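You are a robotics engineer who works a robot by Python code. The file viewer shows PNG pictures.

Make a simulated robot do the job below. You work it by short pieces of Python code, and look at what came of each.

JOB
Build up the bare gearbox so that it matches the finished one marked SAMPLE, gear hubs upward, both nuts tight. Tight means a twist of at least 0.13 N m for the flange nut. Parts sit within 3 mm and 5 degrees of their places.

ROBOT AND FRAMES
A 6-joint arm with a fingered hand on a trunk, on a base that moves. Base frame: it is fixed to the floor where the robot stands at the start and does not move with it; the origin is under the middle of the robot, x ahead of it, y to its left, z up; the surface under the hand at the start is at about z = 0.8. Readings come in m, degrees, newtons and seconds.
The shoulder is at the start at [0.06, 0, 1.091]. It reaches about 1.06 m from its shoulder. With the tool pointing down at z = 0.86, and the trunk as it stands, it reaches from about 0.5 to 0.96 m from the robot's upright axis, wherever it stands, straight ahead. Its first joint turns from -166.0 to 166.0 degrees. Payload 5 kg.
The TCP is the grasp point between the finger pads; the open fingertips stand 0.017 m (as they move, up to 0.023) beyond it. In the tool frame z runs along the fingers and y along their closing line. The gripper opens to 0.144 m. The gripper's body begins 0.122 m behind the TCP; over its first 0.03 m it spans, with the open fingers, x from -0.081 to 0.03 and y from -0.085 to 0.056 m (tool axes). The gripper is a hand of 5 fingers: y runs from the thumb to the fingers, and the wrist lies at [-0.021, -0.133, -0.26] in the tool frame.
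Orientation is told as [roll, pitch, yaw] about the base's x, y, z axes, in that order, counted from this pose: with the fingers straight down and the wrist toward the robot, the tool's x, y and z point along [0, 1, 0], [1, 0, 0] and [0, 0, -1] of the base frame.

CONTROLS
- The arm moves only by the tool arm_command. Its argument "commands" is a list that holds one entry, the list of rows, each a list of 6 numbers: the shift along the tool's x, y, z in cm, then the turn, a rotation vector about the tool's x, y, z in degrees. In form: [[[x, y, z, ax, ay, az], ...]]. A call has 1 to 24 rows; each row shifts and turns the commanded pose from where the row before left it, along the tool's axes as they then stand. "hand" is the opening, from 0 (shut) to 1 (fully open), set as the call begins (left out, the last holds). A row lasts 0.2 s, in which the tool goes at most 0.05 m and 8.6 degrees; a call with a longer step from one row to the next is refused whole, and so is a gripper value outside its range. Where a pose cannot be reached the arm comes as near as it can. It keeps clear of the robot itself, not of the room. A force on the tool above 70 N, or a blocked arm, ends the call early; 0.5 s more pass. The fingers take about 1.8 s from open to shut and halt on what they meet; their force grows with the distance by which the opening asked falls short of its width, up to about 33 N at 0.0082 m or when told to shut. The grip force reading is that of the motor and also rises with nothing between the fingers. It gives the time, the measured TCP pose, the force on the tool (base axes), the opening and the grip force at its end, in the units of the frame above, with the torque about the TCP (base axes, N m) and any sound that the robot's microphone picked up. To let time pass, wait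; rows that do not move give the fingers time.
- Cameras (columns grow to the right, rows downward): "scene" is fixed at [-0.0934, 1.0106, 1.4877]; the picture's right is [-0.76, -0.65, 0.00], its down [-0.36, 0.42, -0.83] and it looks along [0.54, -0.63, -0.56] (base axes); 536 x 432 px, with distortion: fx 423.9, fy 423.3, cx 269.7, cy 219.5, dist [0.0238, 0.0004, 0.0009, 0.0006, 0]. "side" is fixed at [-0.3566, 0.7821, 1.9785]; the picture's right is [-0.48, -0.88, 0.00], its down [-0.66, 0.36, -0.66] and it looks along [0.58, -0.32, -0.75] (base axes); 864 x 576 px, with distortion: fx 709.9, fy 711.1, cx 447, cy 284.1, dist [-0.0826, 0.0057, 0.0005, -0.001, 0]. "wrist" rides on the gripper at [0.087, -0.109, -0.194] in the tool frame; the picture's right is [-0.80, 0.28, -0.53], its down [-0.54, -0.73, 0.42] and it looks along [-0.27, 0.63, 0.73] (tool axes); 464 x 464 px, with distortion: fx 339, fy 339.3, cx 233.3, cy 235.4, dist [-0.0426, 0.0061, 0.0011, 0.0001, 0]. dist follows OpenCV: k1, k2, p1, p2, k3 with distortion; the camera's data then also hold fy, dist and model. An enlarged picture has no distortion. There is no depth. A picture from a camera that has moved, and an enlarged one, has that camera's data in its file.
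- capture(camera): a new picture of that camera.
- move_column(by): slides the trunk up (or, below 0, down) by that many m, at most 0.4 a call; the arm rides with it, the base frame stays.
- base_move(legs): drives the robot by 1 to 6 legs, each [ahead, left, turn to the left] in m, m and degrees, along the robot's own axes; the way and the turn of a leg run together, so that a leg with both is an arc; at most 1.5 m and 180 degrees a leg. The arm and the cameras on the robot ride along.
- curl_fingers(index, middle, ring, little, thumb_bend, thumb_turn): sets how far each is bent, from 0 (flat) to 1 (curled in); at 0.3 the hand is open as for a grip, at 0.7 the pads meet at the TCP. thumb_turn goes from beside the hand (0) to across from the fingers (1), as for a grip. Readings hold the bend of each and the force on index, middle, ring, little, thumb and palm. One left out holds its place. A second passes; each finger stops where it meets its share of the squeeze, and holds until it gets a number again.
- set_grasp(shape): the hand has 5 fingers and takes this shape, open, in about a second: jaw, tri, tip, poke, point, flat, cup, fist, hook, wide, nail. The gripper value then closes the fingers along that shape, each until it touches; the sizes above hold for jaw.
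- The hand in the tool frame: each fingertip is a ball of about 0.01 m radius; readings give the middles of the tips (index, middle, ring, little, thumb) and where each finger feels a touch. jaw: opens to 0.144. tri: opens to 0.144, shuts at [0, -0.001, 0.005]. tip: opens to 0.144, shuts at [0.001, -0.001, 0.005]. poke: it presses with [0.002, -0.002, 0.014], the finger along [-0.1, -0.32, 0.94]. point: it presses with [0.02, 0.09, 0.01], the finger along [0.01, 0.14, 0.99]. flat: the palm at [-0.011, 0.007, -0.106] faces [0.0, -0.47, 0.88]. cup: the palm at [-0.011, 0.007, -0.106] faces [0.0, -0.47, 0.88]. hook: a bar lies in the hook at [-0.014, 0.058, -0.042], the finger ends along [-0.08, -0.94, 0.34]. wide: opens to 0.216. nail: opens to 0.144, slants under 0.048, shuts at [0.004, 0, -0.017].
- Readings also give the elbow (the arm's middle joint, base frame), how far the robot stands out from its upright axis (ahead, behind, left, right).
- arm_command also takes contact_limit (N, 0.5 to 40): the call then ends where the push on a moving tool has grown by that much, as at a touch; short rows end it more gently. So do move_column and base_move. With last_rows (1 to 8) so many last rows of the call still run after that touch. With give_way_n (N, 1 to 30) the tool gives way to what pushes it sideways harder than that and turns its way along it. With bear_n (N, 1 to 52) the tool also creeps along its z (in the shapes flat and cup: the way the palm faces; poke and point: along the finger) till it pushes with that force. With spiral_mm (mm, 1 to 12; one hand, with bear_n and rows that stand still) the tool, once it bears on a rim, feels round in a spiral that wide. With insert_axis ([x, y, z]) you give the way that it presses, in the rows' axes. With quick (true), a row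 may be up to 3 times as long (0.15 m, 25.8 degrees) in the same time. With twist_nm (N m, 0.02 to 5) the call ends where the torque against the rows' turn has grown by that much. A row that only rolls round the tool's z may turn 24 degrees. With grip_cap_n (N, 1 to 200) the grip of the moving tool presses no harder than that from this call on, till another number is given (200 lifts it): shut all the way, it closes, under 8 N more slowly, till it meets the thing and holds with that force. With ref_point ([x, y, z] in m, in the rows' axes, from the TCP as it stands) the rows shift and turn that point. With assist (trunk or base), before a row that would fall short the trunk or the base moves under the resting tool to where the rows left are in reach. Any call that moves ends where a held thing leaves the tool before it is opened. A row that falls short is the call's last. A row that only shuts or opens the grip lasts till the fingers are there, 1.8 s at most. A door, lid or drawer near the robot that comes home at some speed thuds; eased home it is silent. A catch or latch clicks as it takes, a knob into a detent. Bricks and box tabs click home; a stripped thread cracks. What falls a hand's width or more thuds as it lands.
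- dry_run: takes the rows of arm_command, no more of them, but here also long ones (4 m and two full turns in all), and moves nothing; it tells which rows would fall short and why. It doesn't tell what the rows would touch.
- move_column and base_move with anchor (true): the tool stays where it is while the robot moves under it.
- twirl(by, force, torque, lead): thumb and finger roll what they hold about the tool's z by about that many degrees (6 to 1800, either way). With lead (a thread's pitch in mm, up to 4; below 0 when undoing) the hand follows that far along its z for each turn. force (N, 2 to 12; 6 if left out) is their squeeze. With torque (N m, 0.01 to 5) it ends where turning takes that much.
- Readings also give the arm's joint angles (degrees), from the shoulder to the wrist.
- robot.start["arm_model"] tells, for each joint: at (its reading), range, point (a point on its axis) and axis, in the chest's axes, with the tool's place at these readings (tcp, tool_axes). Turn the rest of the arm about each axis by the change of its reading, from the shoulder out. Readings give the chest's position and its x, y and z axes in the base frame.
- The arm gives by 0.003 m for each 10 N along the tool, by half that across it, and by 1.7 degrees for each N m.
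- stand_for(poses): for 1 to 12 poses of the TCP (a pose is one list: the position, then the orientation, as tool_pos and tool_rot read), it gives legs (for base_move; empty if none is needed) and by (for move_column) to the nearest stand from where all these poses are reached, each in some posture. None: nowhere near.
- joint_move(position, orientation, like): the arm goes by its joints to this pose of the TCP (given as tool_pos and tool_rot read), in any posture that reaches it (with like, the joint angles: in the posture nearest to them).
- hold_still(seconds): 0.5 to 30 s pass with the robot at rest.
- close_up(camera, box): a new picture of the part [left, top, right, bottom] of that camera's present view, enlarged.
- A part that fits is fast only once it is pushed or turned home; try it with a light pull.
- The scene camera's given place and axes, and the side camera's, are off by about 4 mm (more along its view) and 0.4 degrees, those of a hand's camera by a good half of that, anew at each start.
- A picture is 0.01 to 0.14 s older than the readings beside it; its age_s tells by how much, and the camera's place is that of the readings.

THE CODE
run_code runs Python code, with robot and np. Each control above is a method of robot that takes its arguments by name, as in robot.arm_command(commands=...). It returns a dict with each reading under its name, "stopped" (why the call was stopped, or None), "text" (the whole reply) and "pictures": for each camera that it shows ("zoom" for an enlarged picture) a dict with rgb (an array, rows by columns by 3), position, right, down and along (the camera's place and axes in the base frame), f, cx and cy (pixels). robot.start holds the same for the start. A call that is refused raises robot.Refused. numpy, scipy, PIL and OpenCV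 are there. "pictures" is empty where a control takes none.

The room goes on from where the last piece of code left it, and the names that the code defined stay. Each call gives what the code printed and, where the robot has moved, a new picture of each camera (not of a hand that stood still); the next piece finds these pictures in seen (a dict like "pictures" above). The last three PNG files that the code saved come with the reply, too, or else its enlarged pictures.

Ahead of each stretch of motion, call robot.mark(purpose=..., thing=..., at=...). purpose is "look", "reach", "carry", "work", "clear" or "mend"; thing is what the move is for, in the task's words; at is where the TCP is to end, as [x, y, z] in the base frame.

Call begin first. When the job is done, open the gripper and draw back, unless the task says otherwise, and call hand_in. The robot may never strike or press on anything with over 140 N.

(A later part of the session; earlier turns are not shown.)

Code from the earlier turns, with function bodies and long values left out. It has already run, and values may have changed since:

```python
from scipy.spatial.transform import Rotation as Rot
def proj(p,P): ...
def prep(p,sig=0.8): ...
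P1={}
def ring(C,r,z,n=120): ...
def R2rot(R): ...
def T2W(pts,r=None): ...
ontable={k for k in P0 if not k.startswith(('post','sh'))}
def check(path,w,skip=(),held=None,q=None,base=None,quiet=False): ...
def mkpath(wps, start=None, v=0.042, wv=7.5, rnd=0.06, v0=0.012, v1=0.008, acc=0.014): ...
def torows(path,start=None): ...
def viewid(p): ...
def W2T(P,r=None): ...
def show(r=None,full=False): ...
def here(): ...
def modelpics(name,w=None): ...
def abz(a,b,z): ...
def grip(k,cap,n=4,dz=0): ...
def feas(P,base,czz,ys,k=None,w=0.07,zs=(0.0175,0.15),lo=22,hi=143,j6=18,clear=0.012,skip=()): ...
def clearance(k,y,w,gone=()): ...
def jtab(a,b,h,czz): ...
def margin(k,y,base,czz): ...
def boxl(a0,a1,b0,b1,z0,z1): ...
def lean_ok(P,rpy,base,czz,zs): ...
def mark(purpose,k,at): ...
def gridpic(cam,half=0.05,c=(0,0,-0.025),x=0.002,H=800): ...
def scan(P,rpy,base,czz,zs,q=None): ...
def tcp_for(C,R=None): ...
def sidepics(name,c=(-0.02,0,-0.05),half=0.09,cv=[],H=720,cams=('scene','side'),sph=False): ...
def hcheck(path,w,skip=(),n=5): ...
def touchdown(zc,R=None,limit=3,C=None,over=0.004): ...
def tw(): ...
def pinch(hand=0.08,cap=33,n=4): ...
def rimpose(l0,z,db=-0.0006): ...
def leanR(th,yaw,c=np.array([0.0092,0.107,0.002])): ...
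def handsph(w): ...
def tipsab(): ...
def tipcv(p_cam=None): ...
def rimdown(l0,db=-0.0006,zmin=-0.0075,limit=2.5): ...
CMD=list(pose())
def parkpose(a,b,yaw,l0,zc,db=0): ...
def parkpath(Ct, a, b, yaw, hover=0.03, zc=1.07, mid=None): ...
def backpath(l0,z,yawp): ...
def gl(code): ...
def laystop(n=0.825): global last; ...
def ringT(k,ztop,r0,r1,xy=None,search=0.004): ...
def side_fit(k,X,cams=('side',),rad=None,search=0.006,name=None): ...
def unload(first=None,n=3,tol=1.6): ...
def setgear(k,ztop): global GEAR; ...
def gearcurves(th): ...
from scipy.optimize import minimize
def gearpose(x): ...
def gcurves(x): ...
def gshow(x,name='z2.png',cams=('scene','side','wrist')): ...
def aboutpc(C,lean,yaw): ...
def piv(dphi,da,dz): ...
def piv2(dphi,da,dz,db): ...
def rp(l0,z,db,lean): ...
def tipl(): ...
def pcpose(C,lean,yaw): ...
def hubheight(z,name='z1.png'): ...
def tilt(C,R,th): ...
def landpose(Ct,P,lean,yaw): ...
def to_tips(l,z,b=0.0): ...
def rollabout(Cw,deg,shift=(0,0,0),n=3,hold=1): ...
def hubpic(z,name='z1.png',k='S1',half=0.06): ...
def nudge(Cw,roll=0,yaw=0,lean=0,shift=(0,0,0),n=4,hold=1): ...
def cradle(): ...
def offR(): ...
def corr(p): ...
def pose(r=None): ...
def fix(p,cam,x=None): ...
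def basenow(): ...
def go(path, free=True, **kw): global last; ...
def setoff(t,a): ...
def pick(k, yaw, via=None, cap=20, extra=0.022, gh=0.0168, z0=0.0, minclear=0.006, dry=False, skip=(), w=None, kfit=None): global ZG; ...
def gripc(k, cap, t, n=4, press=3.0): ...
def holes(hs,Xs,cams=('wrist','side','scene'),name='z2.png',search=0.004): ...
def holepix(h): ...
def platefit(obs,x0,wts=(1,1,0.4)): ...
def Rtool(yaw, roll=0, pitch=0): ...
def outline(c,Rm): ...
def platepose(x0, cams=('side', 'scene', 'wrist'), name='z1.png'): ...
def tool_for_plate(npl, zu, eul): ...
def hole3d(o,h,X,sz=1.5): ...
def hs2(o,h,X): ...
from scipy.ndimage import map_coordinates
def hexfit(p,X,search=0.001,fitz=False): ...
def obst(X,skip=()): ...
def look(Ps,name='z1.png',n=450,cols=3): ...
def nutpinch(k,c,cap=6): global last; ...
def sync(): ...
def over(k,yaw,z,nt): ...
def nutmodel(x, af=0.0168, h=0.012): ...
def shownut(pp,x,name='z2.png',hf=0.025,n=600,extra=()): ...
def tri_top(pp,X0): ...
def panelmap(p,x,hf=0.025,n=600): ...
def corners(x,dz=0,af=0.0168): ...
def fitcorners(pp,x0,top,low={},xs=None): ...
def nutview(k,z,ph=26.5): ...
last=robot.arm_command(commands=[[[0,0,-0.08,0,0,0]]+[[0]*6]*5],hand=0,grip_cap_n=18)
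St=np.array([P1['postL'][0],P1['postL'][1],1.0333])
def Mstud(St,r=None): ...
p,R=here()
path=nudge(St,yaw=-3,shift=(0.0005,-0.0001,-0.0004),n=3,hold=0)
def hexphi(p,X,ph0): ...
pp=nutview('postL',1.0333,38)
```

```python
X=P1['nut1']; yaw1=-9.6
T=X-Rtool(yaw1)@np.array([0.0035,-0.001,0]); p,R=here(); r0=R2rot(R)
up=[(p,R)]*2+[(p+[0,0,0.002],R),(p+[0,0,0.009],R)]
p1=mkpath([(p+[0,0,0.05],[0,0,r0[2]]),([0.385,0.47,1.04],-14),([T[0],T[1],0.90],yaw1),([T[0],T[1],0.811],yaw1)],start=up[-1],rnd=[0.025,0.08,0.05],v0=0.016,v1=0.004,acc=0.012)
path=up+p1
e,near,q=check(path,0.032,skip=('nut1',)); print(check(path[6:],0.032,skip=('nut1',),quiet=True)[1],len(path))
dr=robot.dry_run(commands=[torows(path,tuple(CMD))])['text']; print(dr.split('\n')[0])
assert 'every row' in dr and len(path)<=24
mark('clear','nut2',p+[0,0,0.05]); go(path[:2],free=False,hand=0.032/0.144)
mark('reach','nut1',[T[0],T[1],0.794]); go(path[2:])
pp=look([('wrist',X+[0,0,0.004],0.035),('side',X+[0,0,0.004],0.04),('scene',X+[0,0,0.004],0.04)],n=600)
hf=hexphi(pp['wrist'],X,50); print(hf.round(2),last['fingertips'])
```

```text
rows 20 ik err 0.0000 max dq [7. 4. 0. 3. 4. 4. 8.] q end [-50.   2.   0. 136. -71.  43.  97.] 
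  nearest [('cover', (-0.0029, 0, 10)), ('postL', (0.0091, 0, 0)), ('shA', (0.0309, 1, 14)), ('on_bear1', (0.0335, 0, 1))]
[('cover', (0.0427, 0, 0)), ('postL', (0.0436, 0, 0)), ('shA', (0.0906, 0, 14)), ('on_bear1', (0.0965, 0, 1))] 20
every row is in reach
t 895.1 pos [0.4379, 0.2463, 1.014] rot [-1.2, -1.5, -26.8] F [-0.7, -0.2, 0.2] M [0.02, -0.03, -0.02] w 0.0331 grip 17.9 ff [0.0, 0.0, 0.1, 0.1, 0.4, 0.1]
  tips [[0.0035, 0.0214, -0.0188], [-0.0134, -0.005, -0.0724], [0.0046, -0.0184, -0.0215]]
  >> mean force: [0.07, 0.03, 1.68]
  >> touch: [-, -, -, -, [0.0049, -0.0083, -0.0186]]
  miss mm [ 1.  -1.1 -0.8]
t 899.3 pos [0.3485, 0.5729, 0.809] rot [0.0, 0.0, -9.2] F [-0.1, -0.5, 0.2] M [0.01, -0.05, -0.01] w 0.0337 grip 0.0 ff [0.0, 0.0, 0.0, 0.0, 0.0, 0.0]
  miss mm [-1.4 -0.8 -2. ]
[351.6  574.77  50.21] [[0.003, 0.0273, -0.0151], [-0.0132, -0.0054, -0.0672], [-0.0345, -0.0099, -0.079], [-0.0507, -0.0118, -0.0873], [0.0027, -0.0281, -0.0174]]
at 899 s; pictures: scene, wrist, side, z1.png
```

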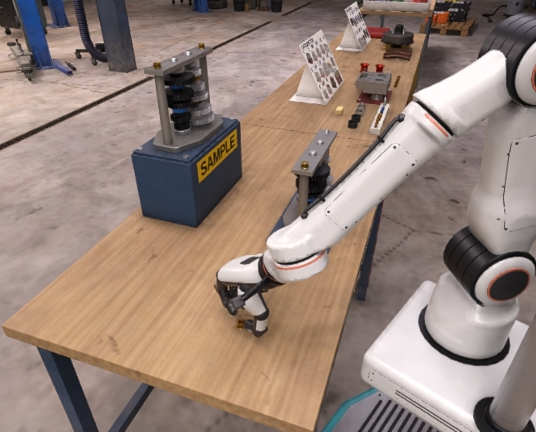

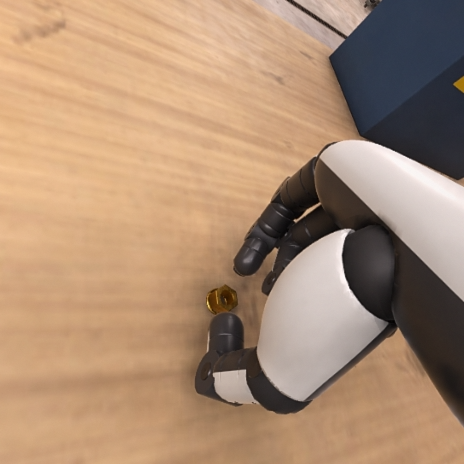

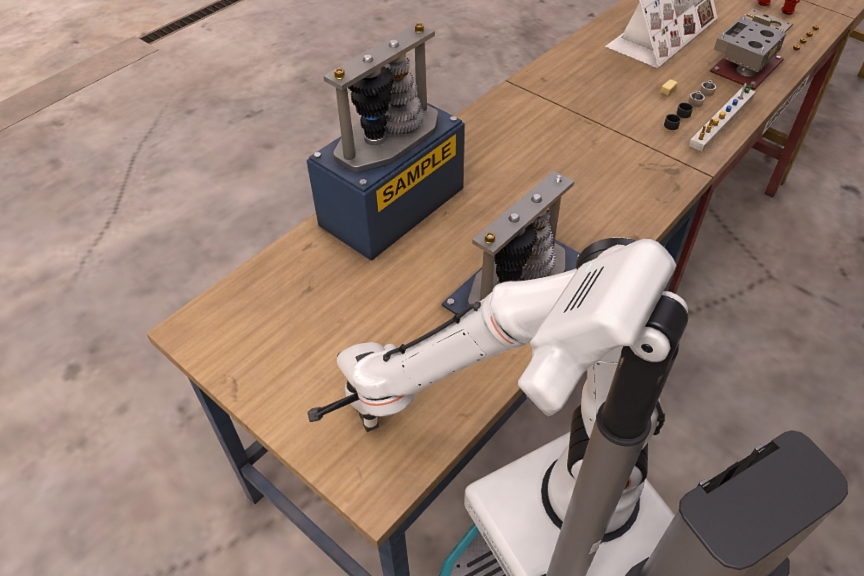

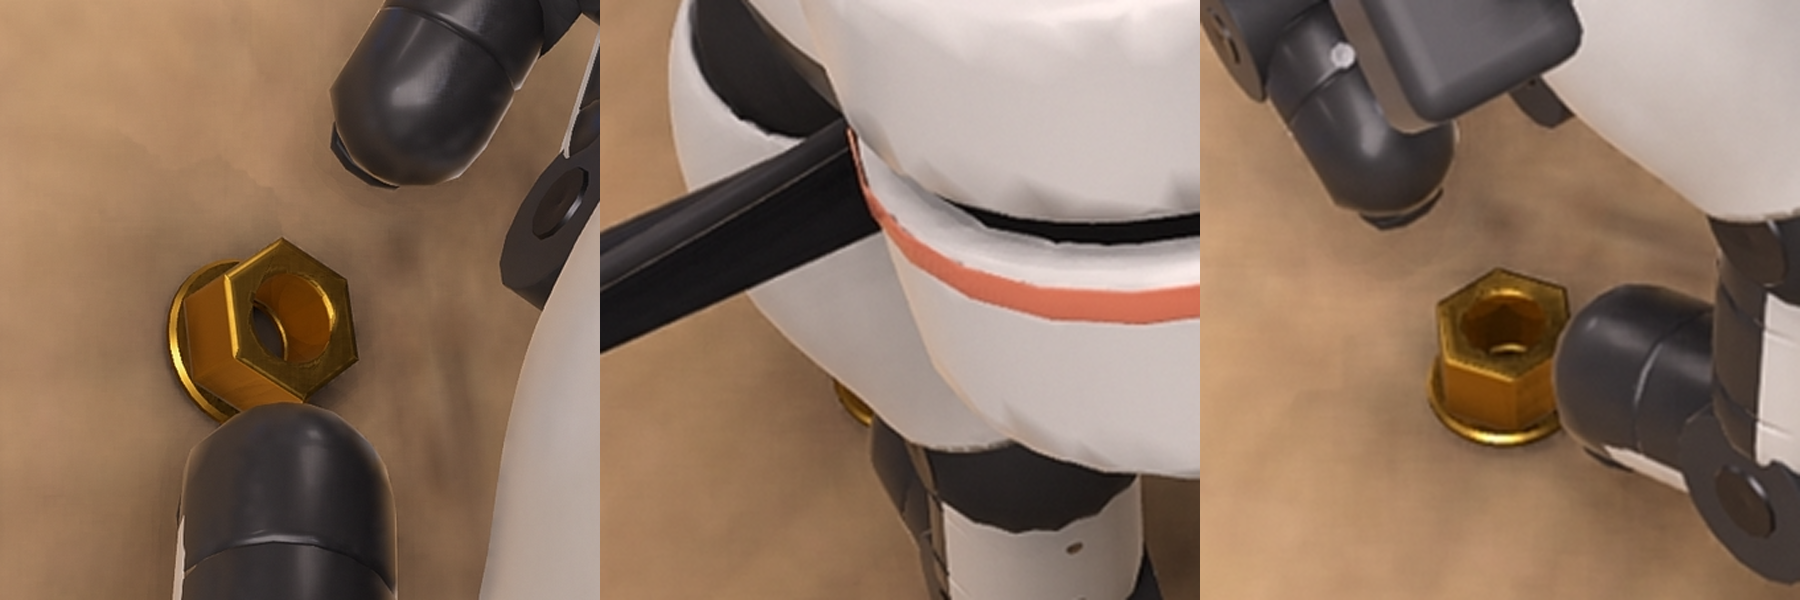

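```python
c=np.array([hf[0]/1000,hf[1]/1000,X[2]])
nutpinch('nut1',c)
pp=look([('wrist',X,0.035),('scene',X,0.04)],n=600,cols=2)
ztop=T2W([0,0,-0.017])[0][2]; Xz=np.array([X[0],X[1],ztop])
hf=hexphi(pp['wrist'],Xz,50); t=W2T(np.array([hf[0]/1000,hf[1]/1000,ztop])); print(hf.round(2),(t*1000).round(1),last['fingertips'])
```

```text
nut in tool [ 2.8  0.1 -3.3] mid [  2.8  -0.4 -16.2]
t 901.5 pos [0.35, 0.5732, 0.7953] rot [0.0, 0.0, -9.2] F [0.4, -0.5, 0.8] M [0.01, 0.02, 0.03] w 0.0323 grip 0.0 ff [0.3, 0.1, 0.0, 0.1, 0.0, 0.0]
  >> touch: [[0.0073, 0.0215, -0.0052], -, -, -, -]
  >> stopped in row 9: the force on the tool changed by as much as was asked; the commanded pose now lies on the row's line, as far along as the tool got
  miss mm [0.5 0.5 5.9]
[[0.3749, 0.576, 0.8005], None, None, None, None]
[352.98 576.85  49.19] [  4.5  -0.3 -17. ] [[0.003, 0.0257, -0.0163], [-0.0132, -0.0054, -0.0672], [-0.0345, -0.0099, -0.079], [-0.0507, -0.0118, -0.0873], [0.0032, -0.0265, -0.0174]]
at 902 s; pictures: scene, wrist, side, z1.png
```

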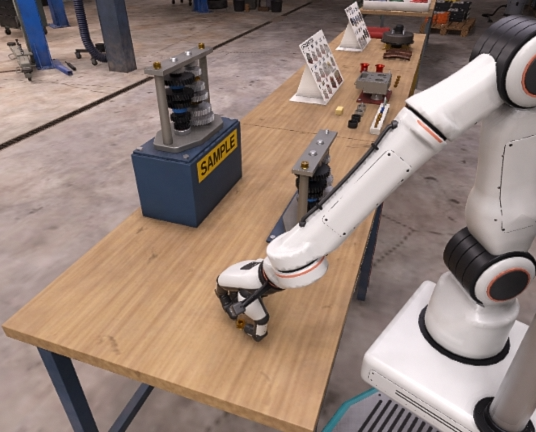

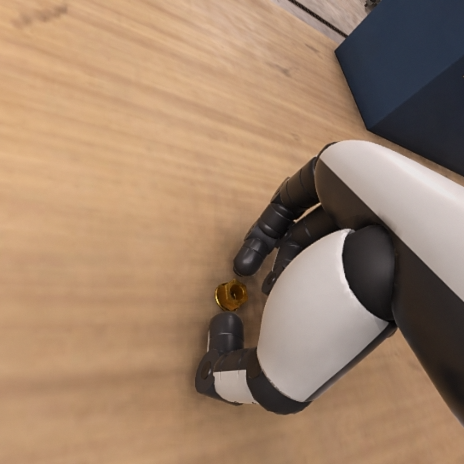

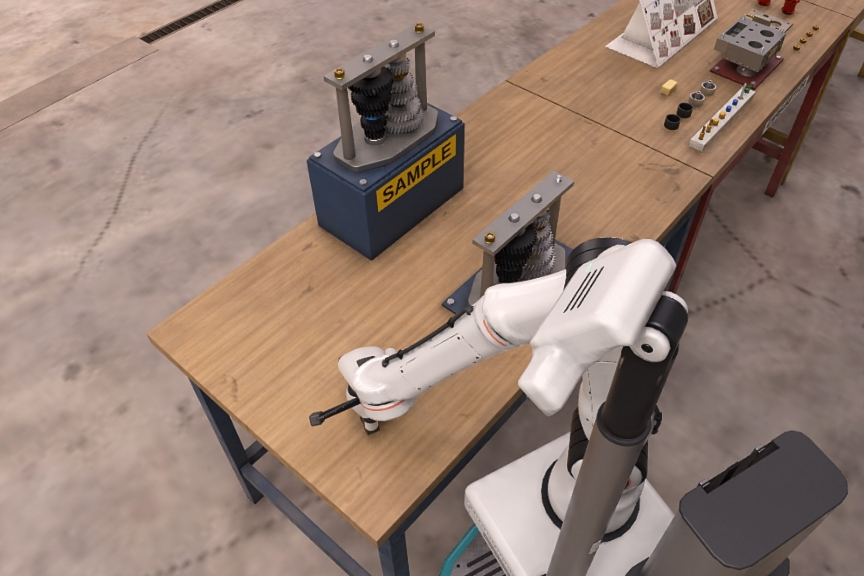

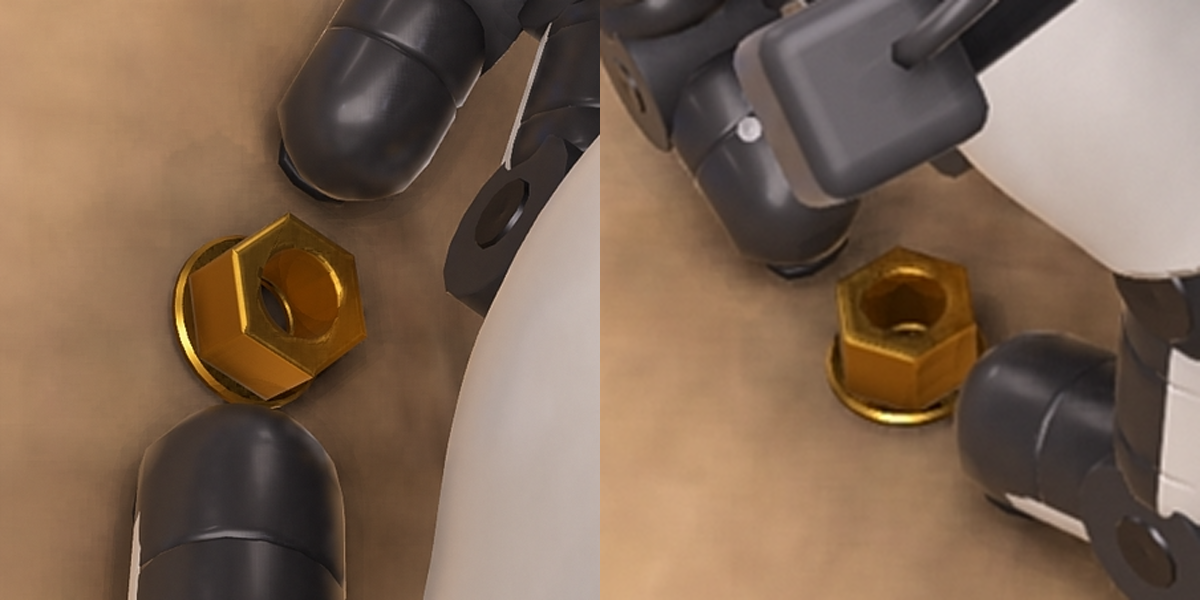

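```python
last=robot.arm_command(commands=[[[0.04,0.04,0,0,0,0]]+[[0]*6]*4],hand=0,grip_cap_n=6,bear_n=3); show(full=True); sync(); print(tw())
pp=look([('wrist',X,0.035)],name=None)
ztop=T2W([0,0,-0.0175])[0][2]; Xz=np.array([X[0],X[1],ztop])
hf=hexphi(pp['wrist'],Xz,50); nt=W2T(np.array([hf[0]/1000,hf[1]/1000,ztop])); print(hf.round(2),(nt*1000).round(1))
ok=last['finger forces'][0]>3 and last['finger forces'][4]>3 and 0.011<last['gripper_width']<0.018 and abs(nt[0]-0.004)<0.002
ontable.discard('nut1'); yawR=27
p,R=here(); E=over('postR',yawR,1.031,nt)
lift=[(p+[0,0,z],R) for z in (0.005,0.013,0.021)]
path=lift+mkpath([([p[0]+0.005,p[1]-0.01,0.93],-9),([0.42,0.36,1.10],0),([E[0],E[1],1.09],yawR),(E,yawR)],start=lift[-1],rnd=[0.07,0.09,0.04],v=0.046,v0=0.014,v1=0.003,acc=0.013)
e,near,q=check(path,0.017,skip=('nut1',)); print(check(path[:-3],0.017,skip=('nut1',),quiet=True)[1],len(path),ok)
dr=robot.dry_run(commands=[torows(path[:24],tuple(CMD))])['text']; print(dr.split('\n')[0])
if ok and e<1e-3 and 'every row' in dr:
    mark('carry','nut1',E); go(path); print(last['fingertips'])
    Xn=T2W([nt[0],nt[1],-0.0173])[0]
    pp=look([('wrist',Xn-[0,0,0.012],0.035),('side',Xn-[0,0,0.012],0.035),('scene',Xn-[0,0,0.012],0.035)],name=None)
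    x0=np.array([*(Xn*1000),yawR,0,0]); shownut(pp,x0,extra=[ring(P1['postR'],0.004,1.0315),ring(P1['postR'],0.005,1.021)])
```

```text
t 904.0 pos [0.3497, 0.5732, 0.7949] rot [0.1, -0.1, -9.2] F [0.9, -0.1, 2.9] M [0.03, -0.04, -0.04] w 0.011 grip 5.8 ff [7.8, 0.0, 0.1, 0.1, 6.3, 0.1]
  tips [[0.0039, 0.0155, -0.0148], [-0.0116, -0.0044, -0.0819], [0.0018, -0.0197, -0.0174]]
  >> mean force: [0.06, -0.11, 2.76]
  >> touch: [[0.0043, 0.0087, -0.0089], -, -, -, [0.0033, -0.0122, -0.0115]]
[[0.3615, 0.5752, 0.8038], None, None, None, [0.3407, 0.5776, 0.8064]]
[351.34 575.23  52.03] [  2.7  -1.3 -17.5]
rows 23 ik err 0.0000 max dq [ 9.  7.  0.  8.  9.  6. 16.] q end [  40.   17.    0.   83.   14.   81. -101.] 
  nearest [('postR', (0.0086, 22, 10)), ('cover', (0.0135, 22, 0)), ('on_bear2', (0.0566, 22, 0)), ('shB', (0.0595, 22, 0))]
[('postR', (0.0523, 19, 10)), ('cover', (0.0602, 19, 0)), ('shB', (0.0686, 17, 10)), ('postL', (0.07, 14, 10))] 23 False
every row is in reach
at 904 s; pictures: scene, wrist, side, 1384_zoom.png
```

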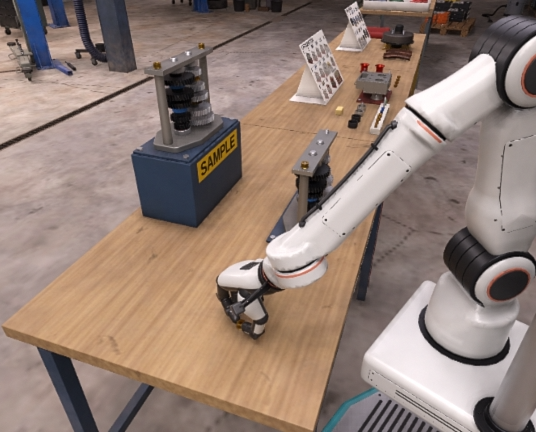

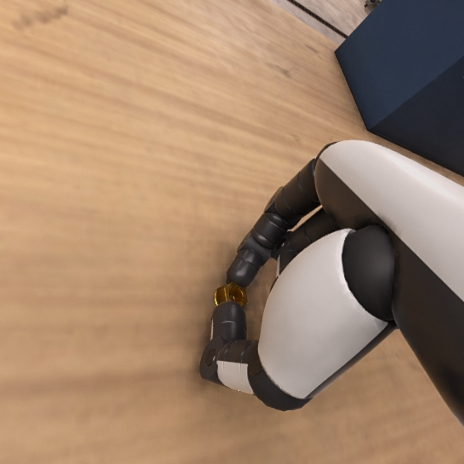

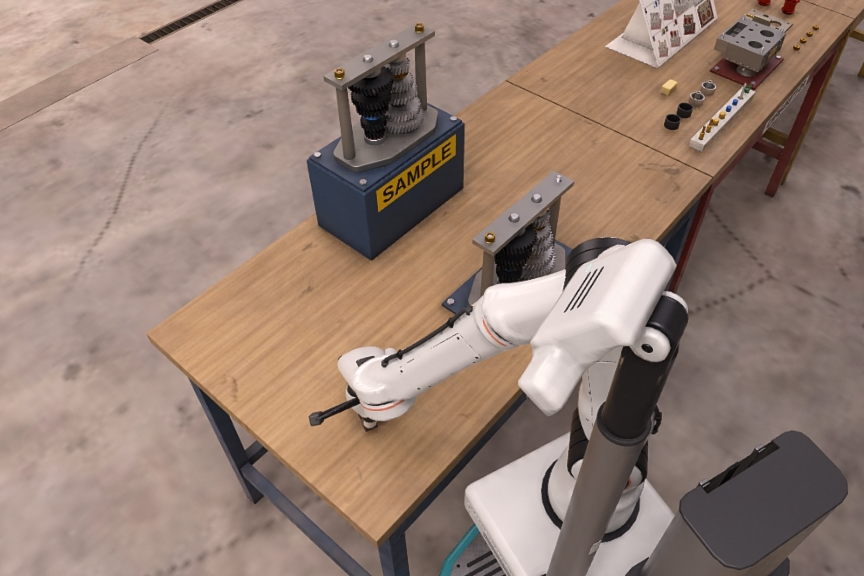

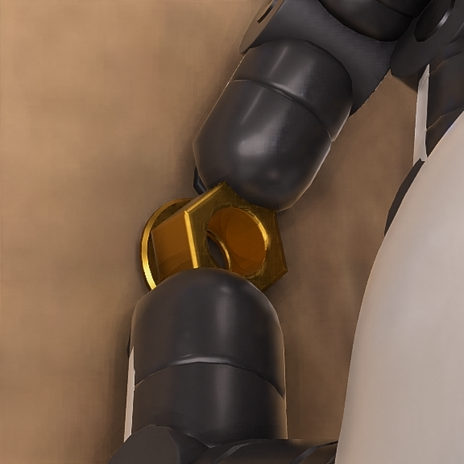

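```python
mark('carry','nut1',E); go(path); print(last['fingertips'])
Xn=T2W([nt[0],nt[1],-0.0173])[0]
pp=look([('wrist',Xn-[0,0,0.012],0.035),('side',Xn-[0,0,0.012],0.035),('scene',Xn-[0,0,0.012],0.035)],name=None)
x0=np.array([*(Xn*1000),yawR,0,0]); print(x0); shownut(pp,x0,extra=[ring(P1['postR'],0.004,1.0315),ring(P1['postR'],0.005,1.021)])
```

```text
t 909.4 pos [0.5211, 0.0298, 1.0317] rot [-0.2, 0.2, 26.9] F [0.1, -0.5, 0.7] M [-0.01, 0.02, 0.03] w 0.0104 grip 6.0 ff [5.7, 0.0, 0.0, 0.0, 5.6, 0.1]
  >> touch: [[0.0046, 0.0082, -0.0101], -, -, -, [0.0035, -0.0115, -0.0111]]
  miss mm [-0.1 -1.5  0.7]
[[0.0039, 0.0155, -0.0148], [-0.0116, -0.0044, -0.0819], [-0.0358, -0.0058, -0.0926], [-0.0522, -0.0075, -0.0998], [0.0018, -0.0197, -0.0174]]
[ 518.50655621   30.03346238 1048.99483317   27.            0.
    0.        ]
at 909 s; pictures: scene, wrist, side, z2.png
```

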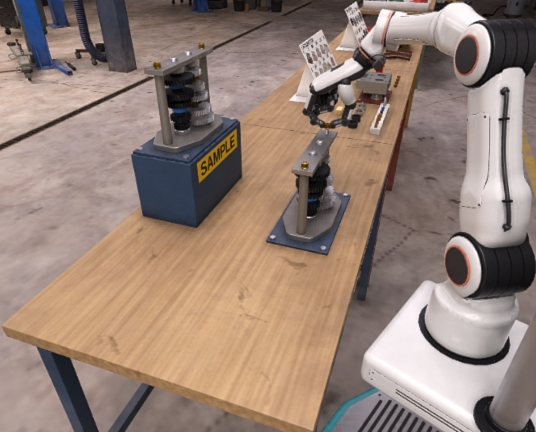

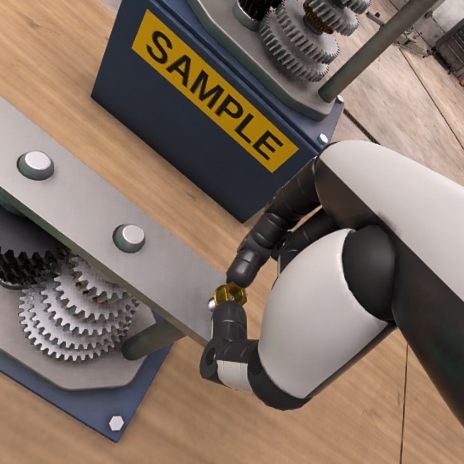

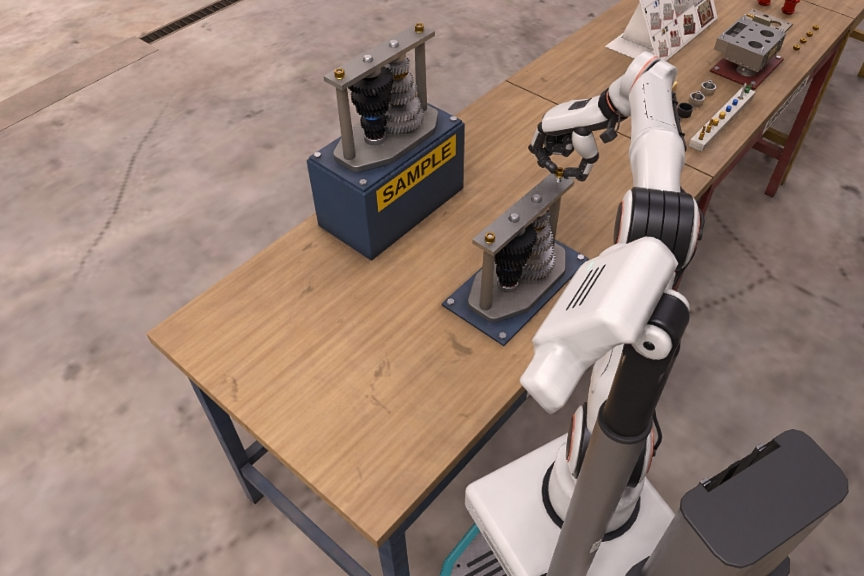

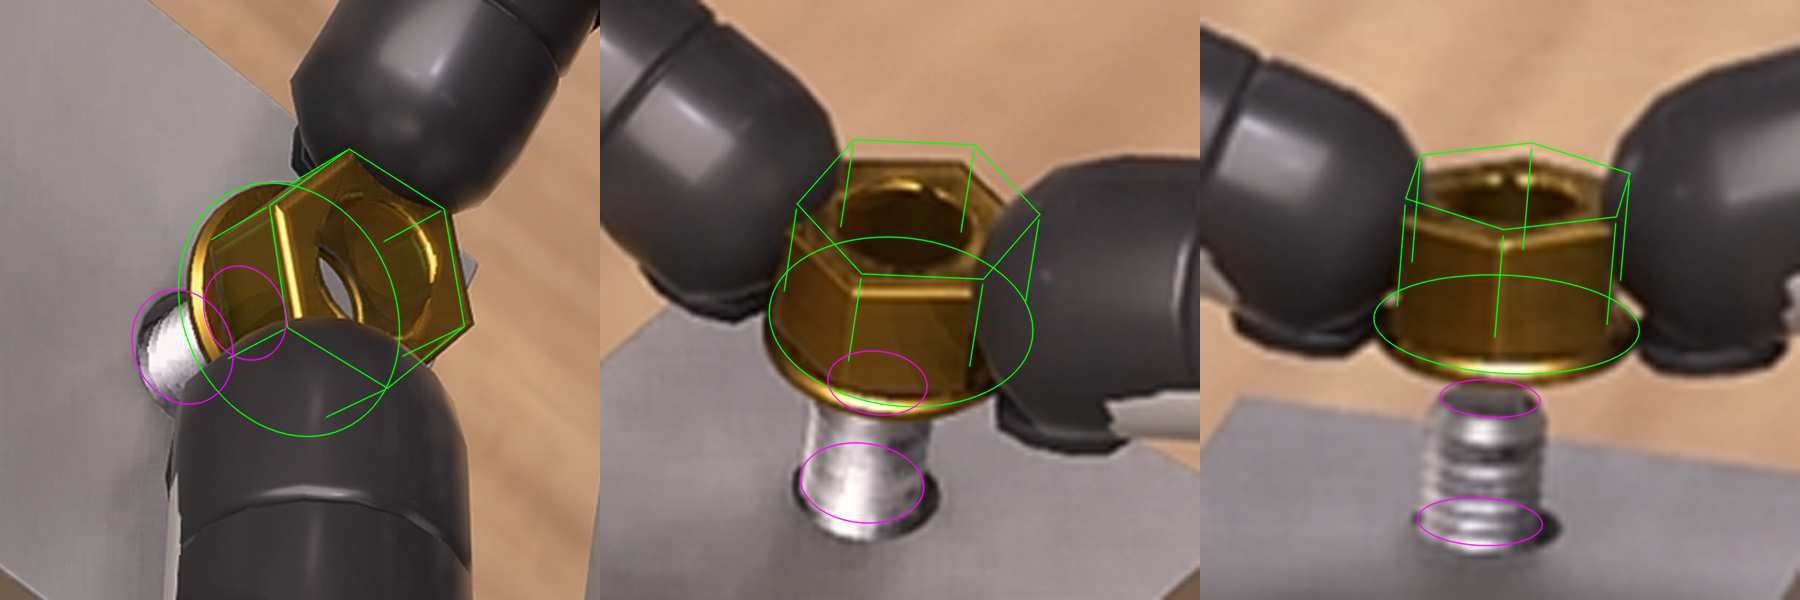

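```python
np.set_printoptions(suppress=True)
xf=fitcorners(pp,x0,{'wrist':[(352,152),(280,207),(473,322),(446,213)],'side':[(362,161),(252,291),(373,293),(187,230)],'scene':[(328,160),(302,248),(207,219),(410,232)]},{'wrist':[(212,250)],'side':[(238,388),(366,392)],'scene':[(293,358)]})
Q=Rot.from_rotvec(np.radians([xf[4],xf[5],0])).as_matrix(); bot=xf[:3]/1000+Q@[0,0,-0.0118]
print('bottom centre off stud mm',((bot-P1['postR'])*1000).round(1),'top in tool',(W2T(xf[:3]/1000)*1000).round(1))
shownut(pp,xf[:6],extra=[ring(P1['postR'],0.004,1.0315),ring(P1['postR'],0.005,1.021)])
```

```text
[ 517.89   31.35 1048.12   27.44   -1.48    1.33   27.63    6.16   16.42] rms px 2.7
bottom centre off stud mm [-1.  -0.4  4.8] top in tool [  4.2  -1.3 -16.4]
at 909 s; pictures: z2.png
```

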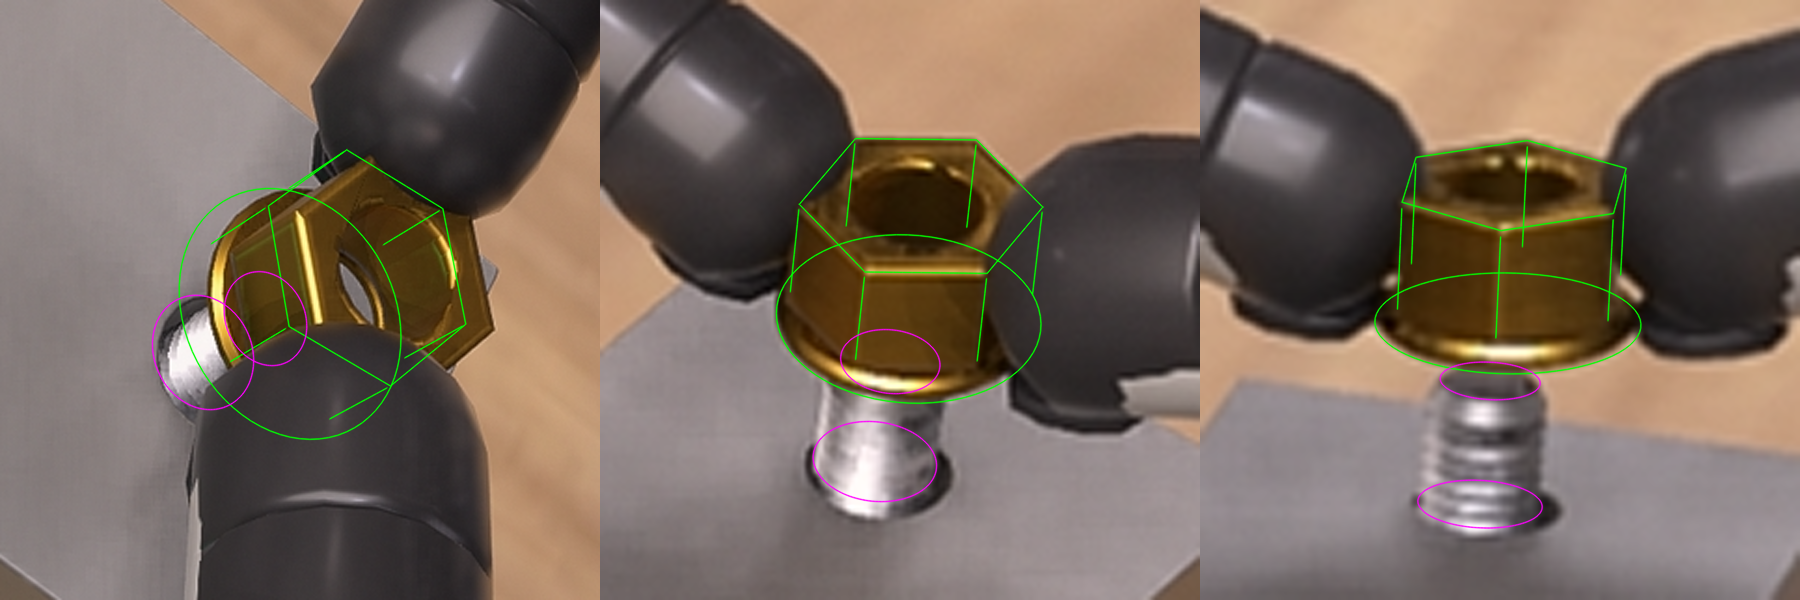

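```python
p,R=here(); Cw=bot.copy(); out=[]
zs=[0.001,0.0022,0.0036,0.005,0.0062,0.0072,0.008,0.0088,0.0096,0.0104]
for i,z in enumerate(zs):
    t=min(1,(i+1)/2); Q=Rot.from_rotvec(np.radians([0.7*t,-0.7*t,0])).as_matrix()
    out.append((Cw+Q@(p-Cw)+t*np.array([0.0009,0.0006,0])+[0,0,-z],Q@R))
mark('carry','nut1',out[-3][0]); go(out,free=False,contact_limit=1.5); print(last['fingertips'])
pp=nutview('postR',1.0394,27.5)
```

```text
t 911.3 pos [0.5216, 0.0313, 1.026] rot [0.2, -0.8, 27.2] F [0.9, -0.6, -0.4] M [0.01, -0.03, -0.02] w 0.0103 grip 6.1 ff [5.5, 0.0, 0.0, 0.0, 5.9, 0.1]
  >> touch: [[0.0042, 0.0077, -0.0115], -, -, -, [0.0029, -0.0108, -0.0124]]
  >> stopped in row 7: the force on the tool changed by as much as was asked; the commanded pose now lies on the row's line, as far along as the tool got
  miss mm [-0.5  0.1  5. ]
[[0.0039, 0.0155, -0.0148], [-0.0116, -0.0044, -0.0819], [-0.0358, -0.0058, -0.0926], [-0.0522, -0.0075, -0.0998], [0.0018, -0.0197, -0.0174]]
at 911 s; pictures: scene, wrist, side, z2.png
```

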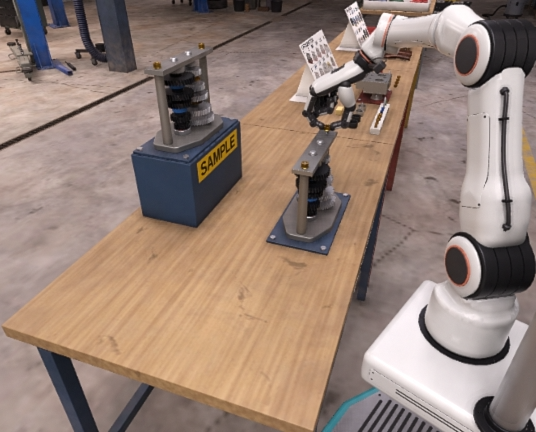

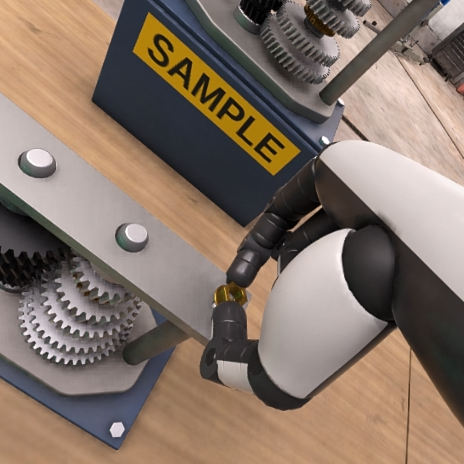

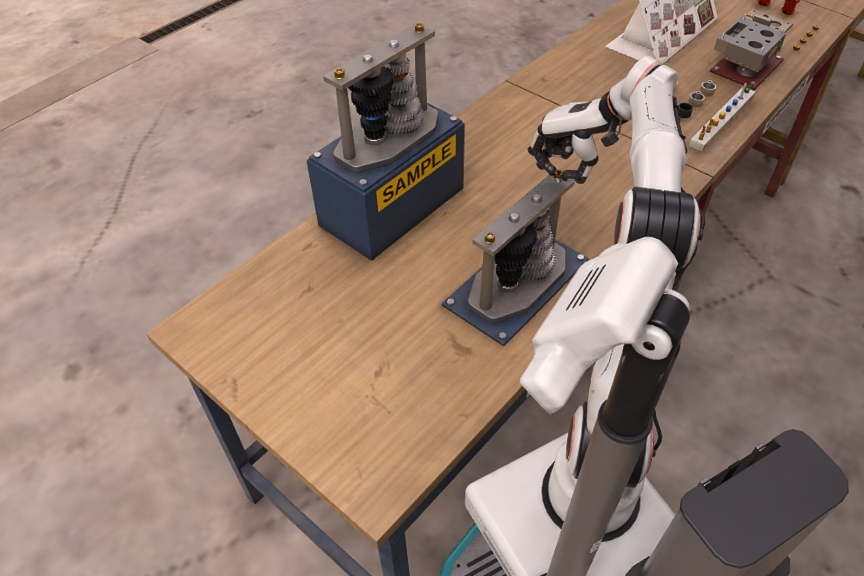

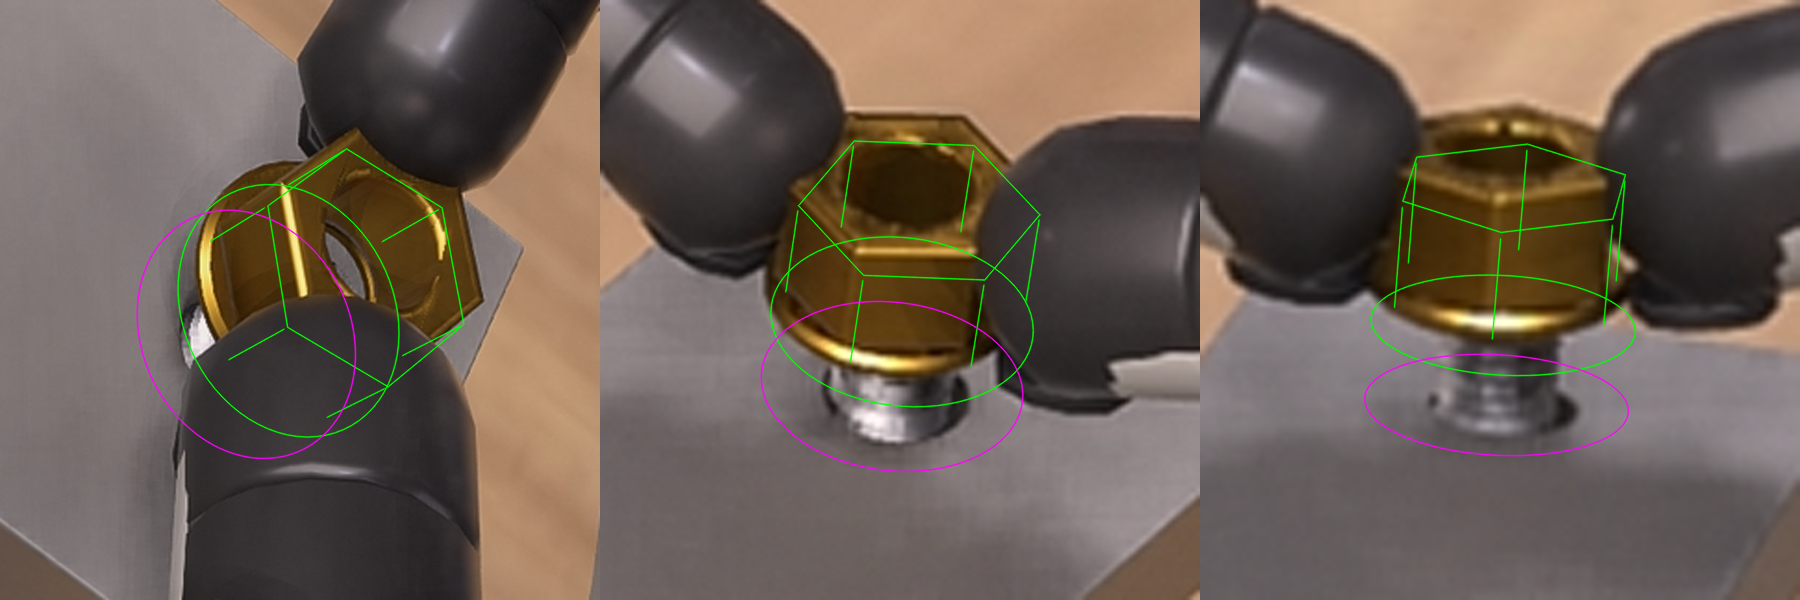

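```python
p,R=here(); out=[(p+np.array([-0.0005,-0.0004,0])*min(1,i+1)+[0,0,-z],R) for i,z in enumerate((0.0004,0.0012,0.002,0.0028,0.0036,0.0044))]
go(out,free=False,contact_limit=2.2); print(last['fingertips'])
pp=nutview('postR',1.0394,27.5)
```

```text
t 912.7 pos [0.5229, 0.0314, 1.0256] rot [0.2, -0.8, 27.2] F [0.1, -0.6, -0.6] M [-0.03, 0.02, 0.01] w 0.0096 grip 6.3 ff [6.3, 0.0, 0.0, 0.1, 5.9, 0.1]
  >> touch: [[0.0036, 0.0068, -0.0108], -, -, -, [0.003, -0.0111, -0.0134]]
  >> stopped in row 4: the force on the tool changed by as much as was asked; the commanded pose now lies on the row's line, as far along as the tool got
  miss mm [1.8 0.5 4. ]
[[0.0034, 0.014, -0.015], [-0.0116, -0.0044, -0.0819], [-0.0358, -0.0058, -0.0926], [-0.0522, -0.0075, -0.0998], [0.004, -0.0197, -0.0173]]
at 913 s; pictures: scene, wrist, side, z2.png
```

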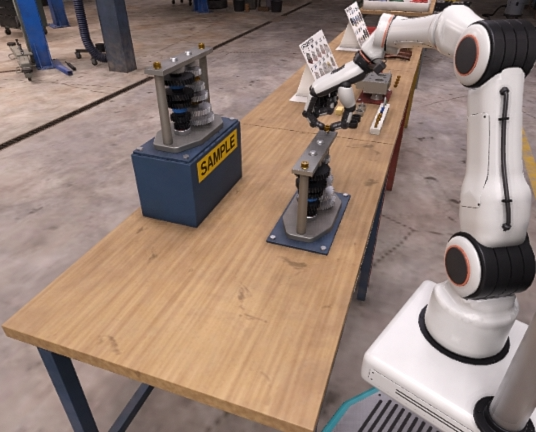

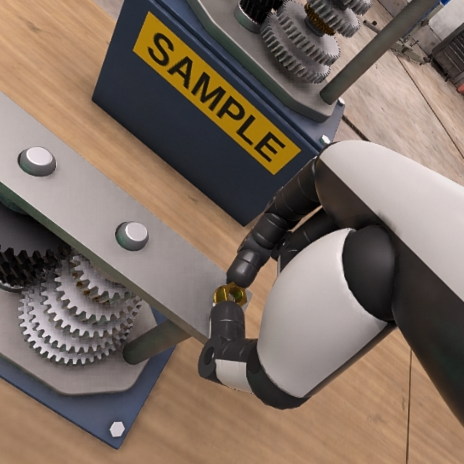

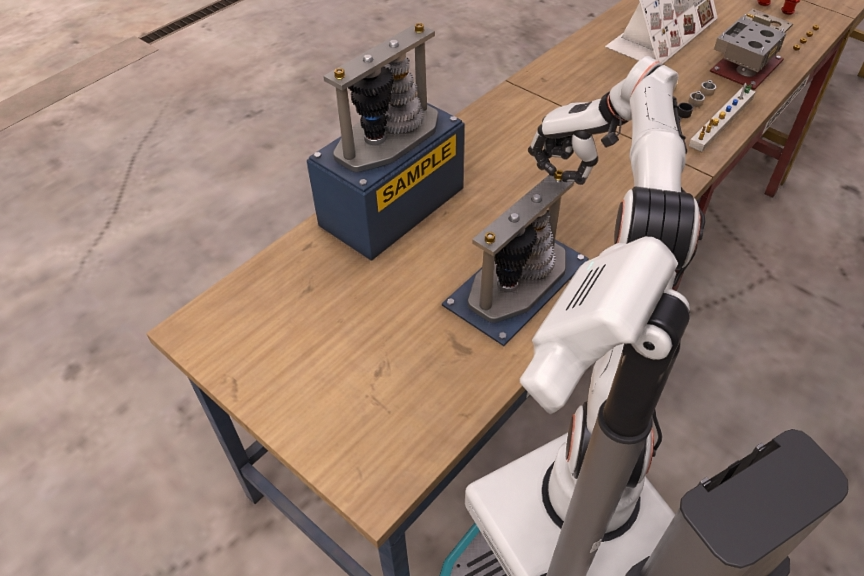

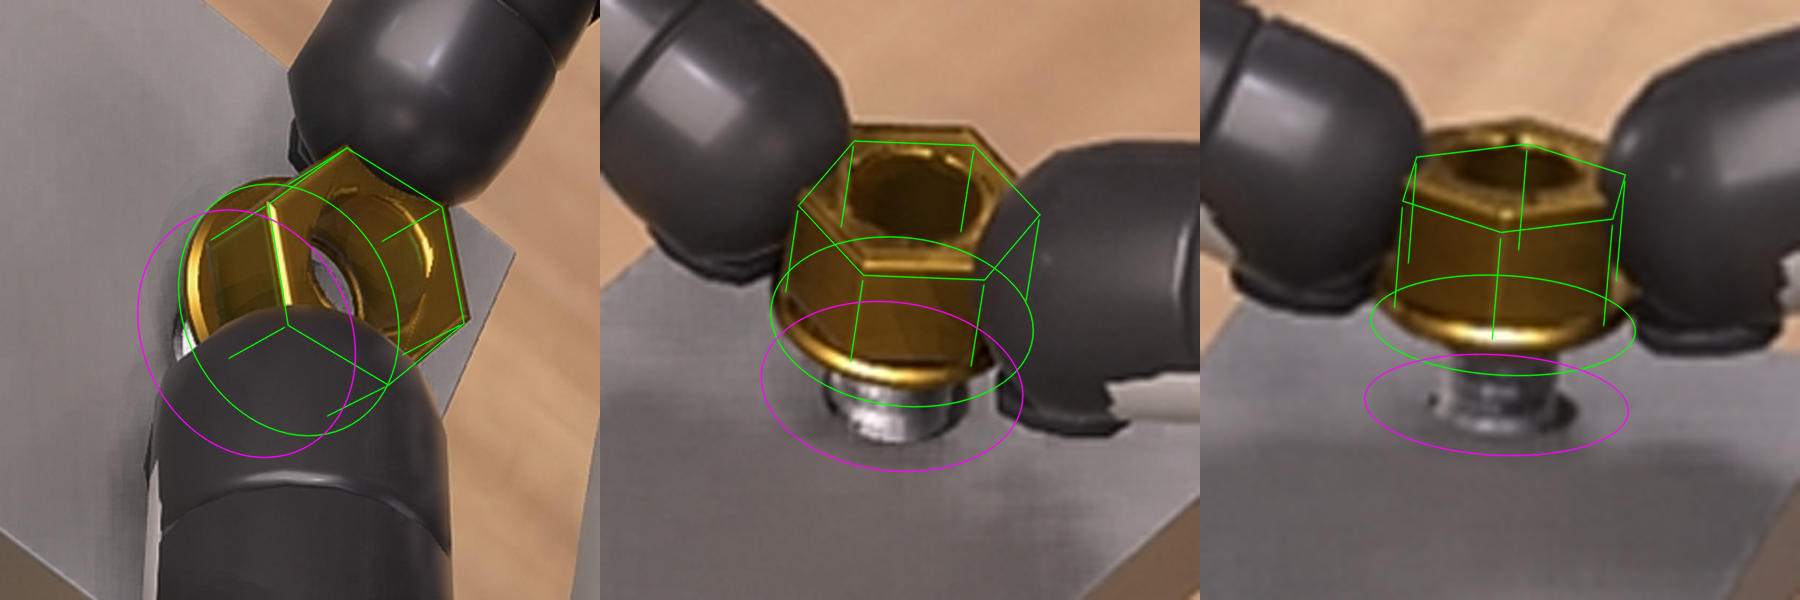

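```python
x0=np.array([P1['postR'][0]*1000,P1['postR'][1]*1000,1039.4,27.5,0,0])
xf=fitcorners(pp,x0,{'wrist':[(346,146),(271,203),(470,320),(445,206)],'side':[(371,128),(263,263),(375,265),(197,195)],'scene':[(324,120),(307,213),(207,181),(414,197)]},{'wrist':[(203,243)],'side':[(243,352),(362,360)],'scene':[(296,322)]})
Q=Rot.from_rotvec(np.radians([xf[4],xf[5],0])).as_matrix(); bot=xf[:3]/1000+Q@[0,0,-0.0115]
print('bottom centre off stud mm',((bot-P1['postR'])*1000).round(1),'top in tool',(W2T(xf[:3]/1000)*1000).round(1))
Pn=np.array([P1['postR'][0],P1['postR'][1],1.033])
look([('wrist',Pn,0.018),('side',Pn,0.018),('scene',Pn,0.018)],n=620);
```

```text
[ 517.81   32.72 1041.94   28.29   -0.47   -1.      0.78   16.08   16.54] rms px 2.9
bottom centre off stud mm [-0.6  1.2 -1. ] top in tool [  4.9  -2.7 -16.4]
at 913 s; pictures: z1.png
```

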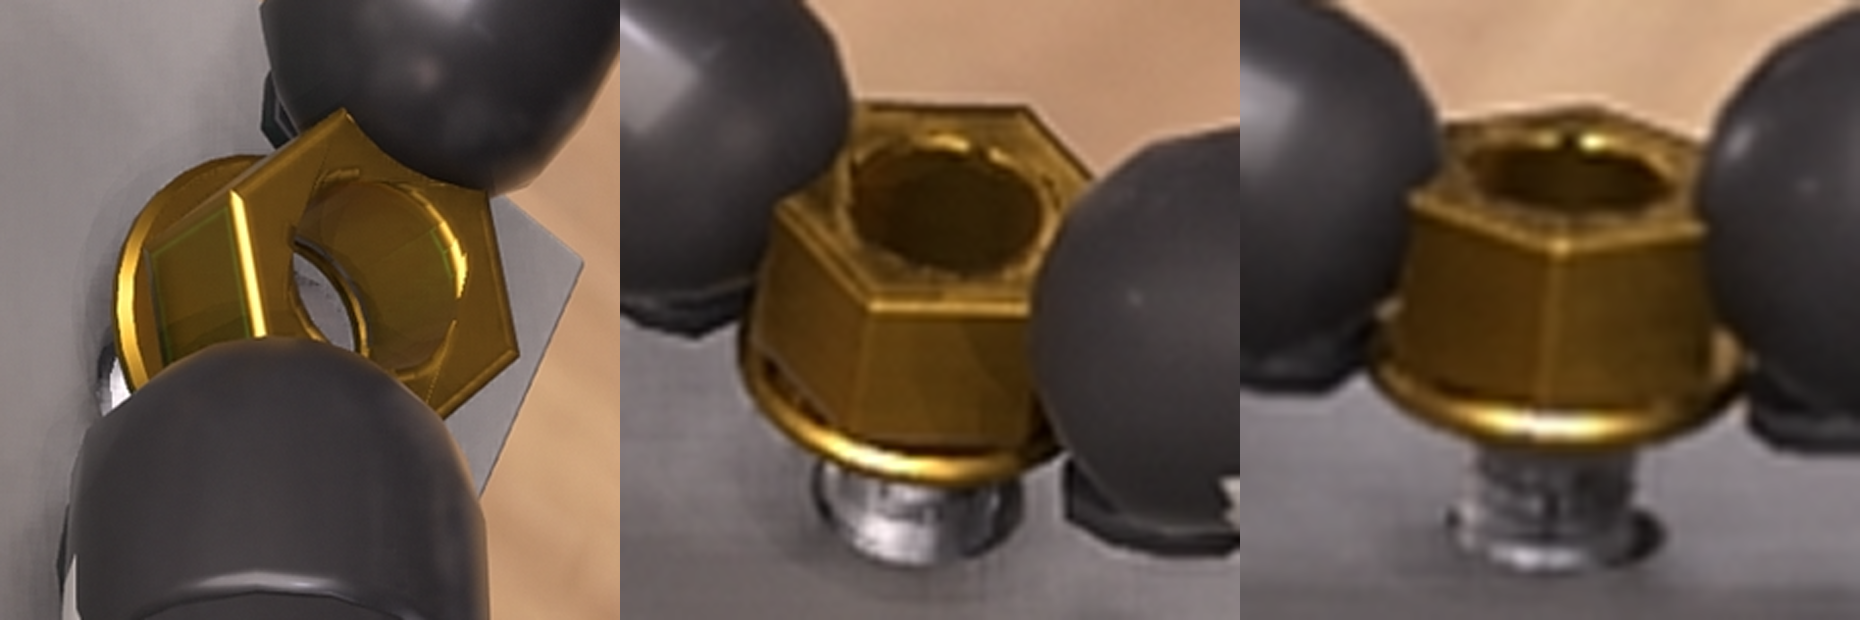

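```python
p,R=here(); d=np.array([0.0005,-0.0011,0]); out=[(p+d*f+[0,0,-z],R) for f,z in ((0.6,0),(1,0.0004),(1,0.0012),(1,0.002),(1,0.0028),(1,0.0036),(1,0.0044))]
go(out,free=False,contact_limit=2.5); print(last['fingertips'])
pp=nutview('postR',1.0394,28)
```

```text
t 914.4 pos [0.5228, 0.0309, 1.022] rot [0.2, -0.8, 27.2] F [0.8, -1.4, -1.5] M [0.05, 0.0, 0.03] w 0.0098 grip 6.2 ff [6.2, 0.1, 0.0, 0.0, 5.6, 0.0]
  >> touch: [[0.0044, 0.007, -0.0111], -, -, -, [0.0039, -0.0114, -0.0122]]
  >> stopped in row 6: the force on the tool changed by as much as was asked; the commanded pose now lies on the row's line, as far along as the tool got
  miss mm [-0.6  0.6  0.8]
[[0.0048, 0.0149, -0.0154], [-0.0116, -0.0044, -0.0819], [-0.0358, -0.0058, -0.0926], [-0.0522, -0.0075, -0.0998], [0.004, -0.0197, -0.0173]]
at 914 s; pictures: scene, wrist, side, z2.png
```

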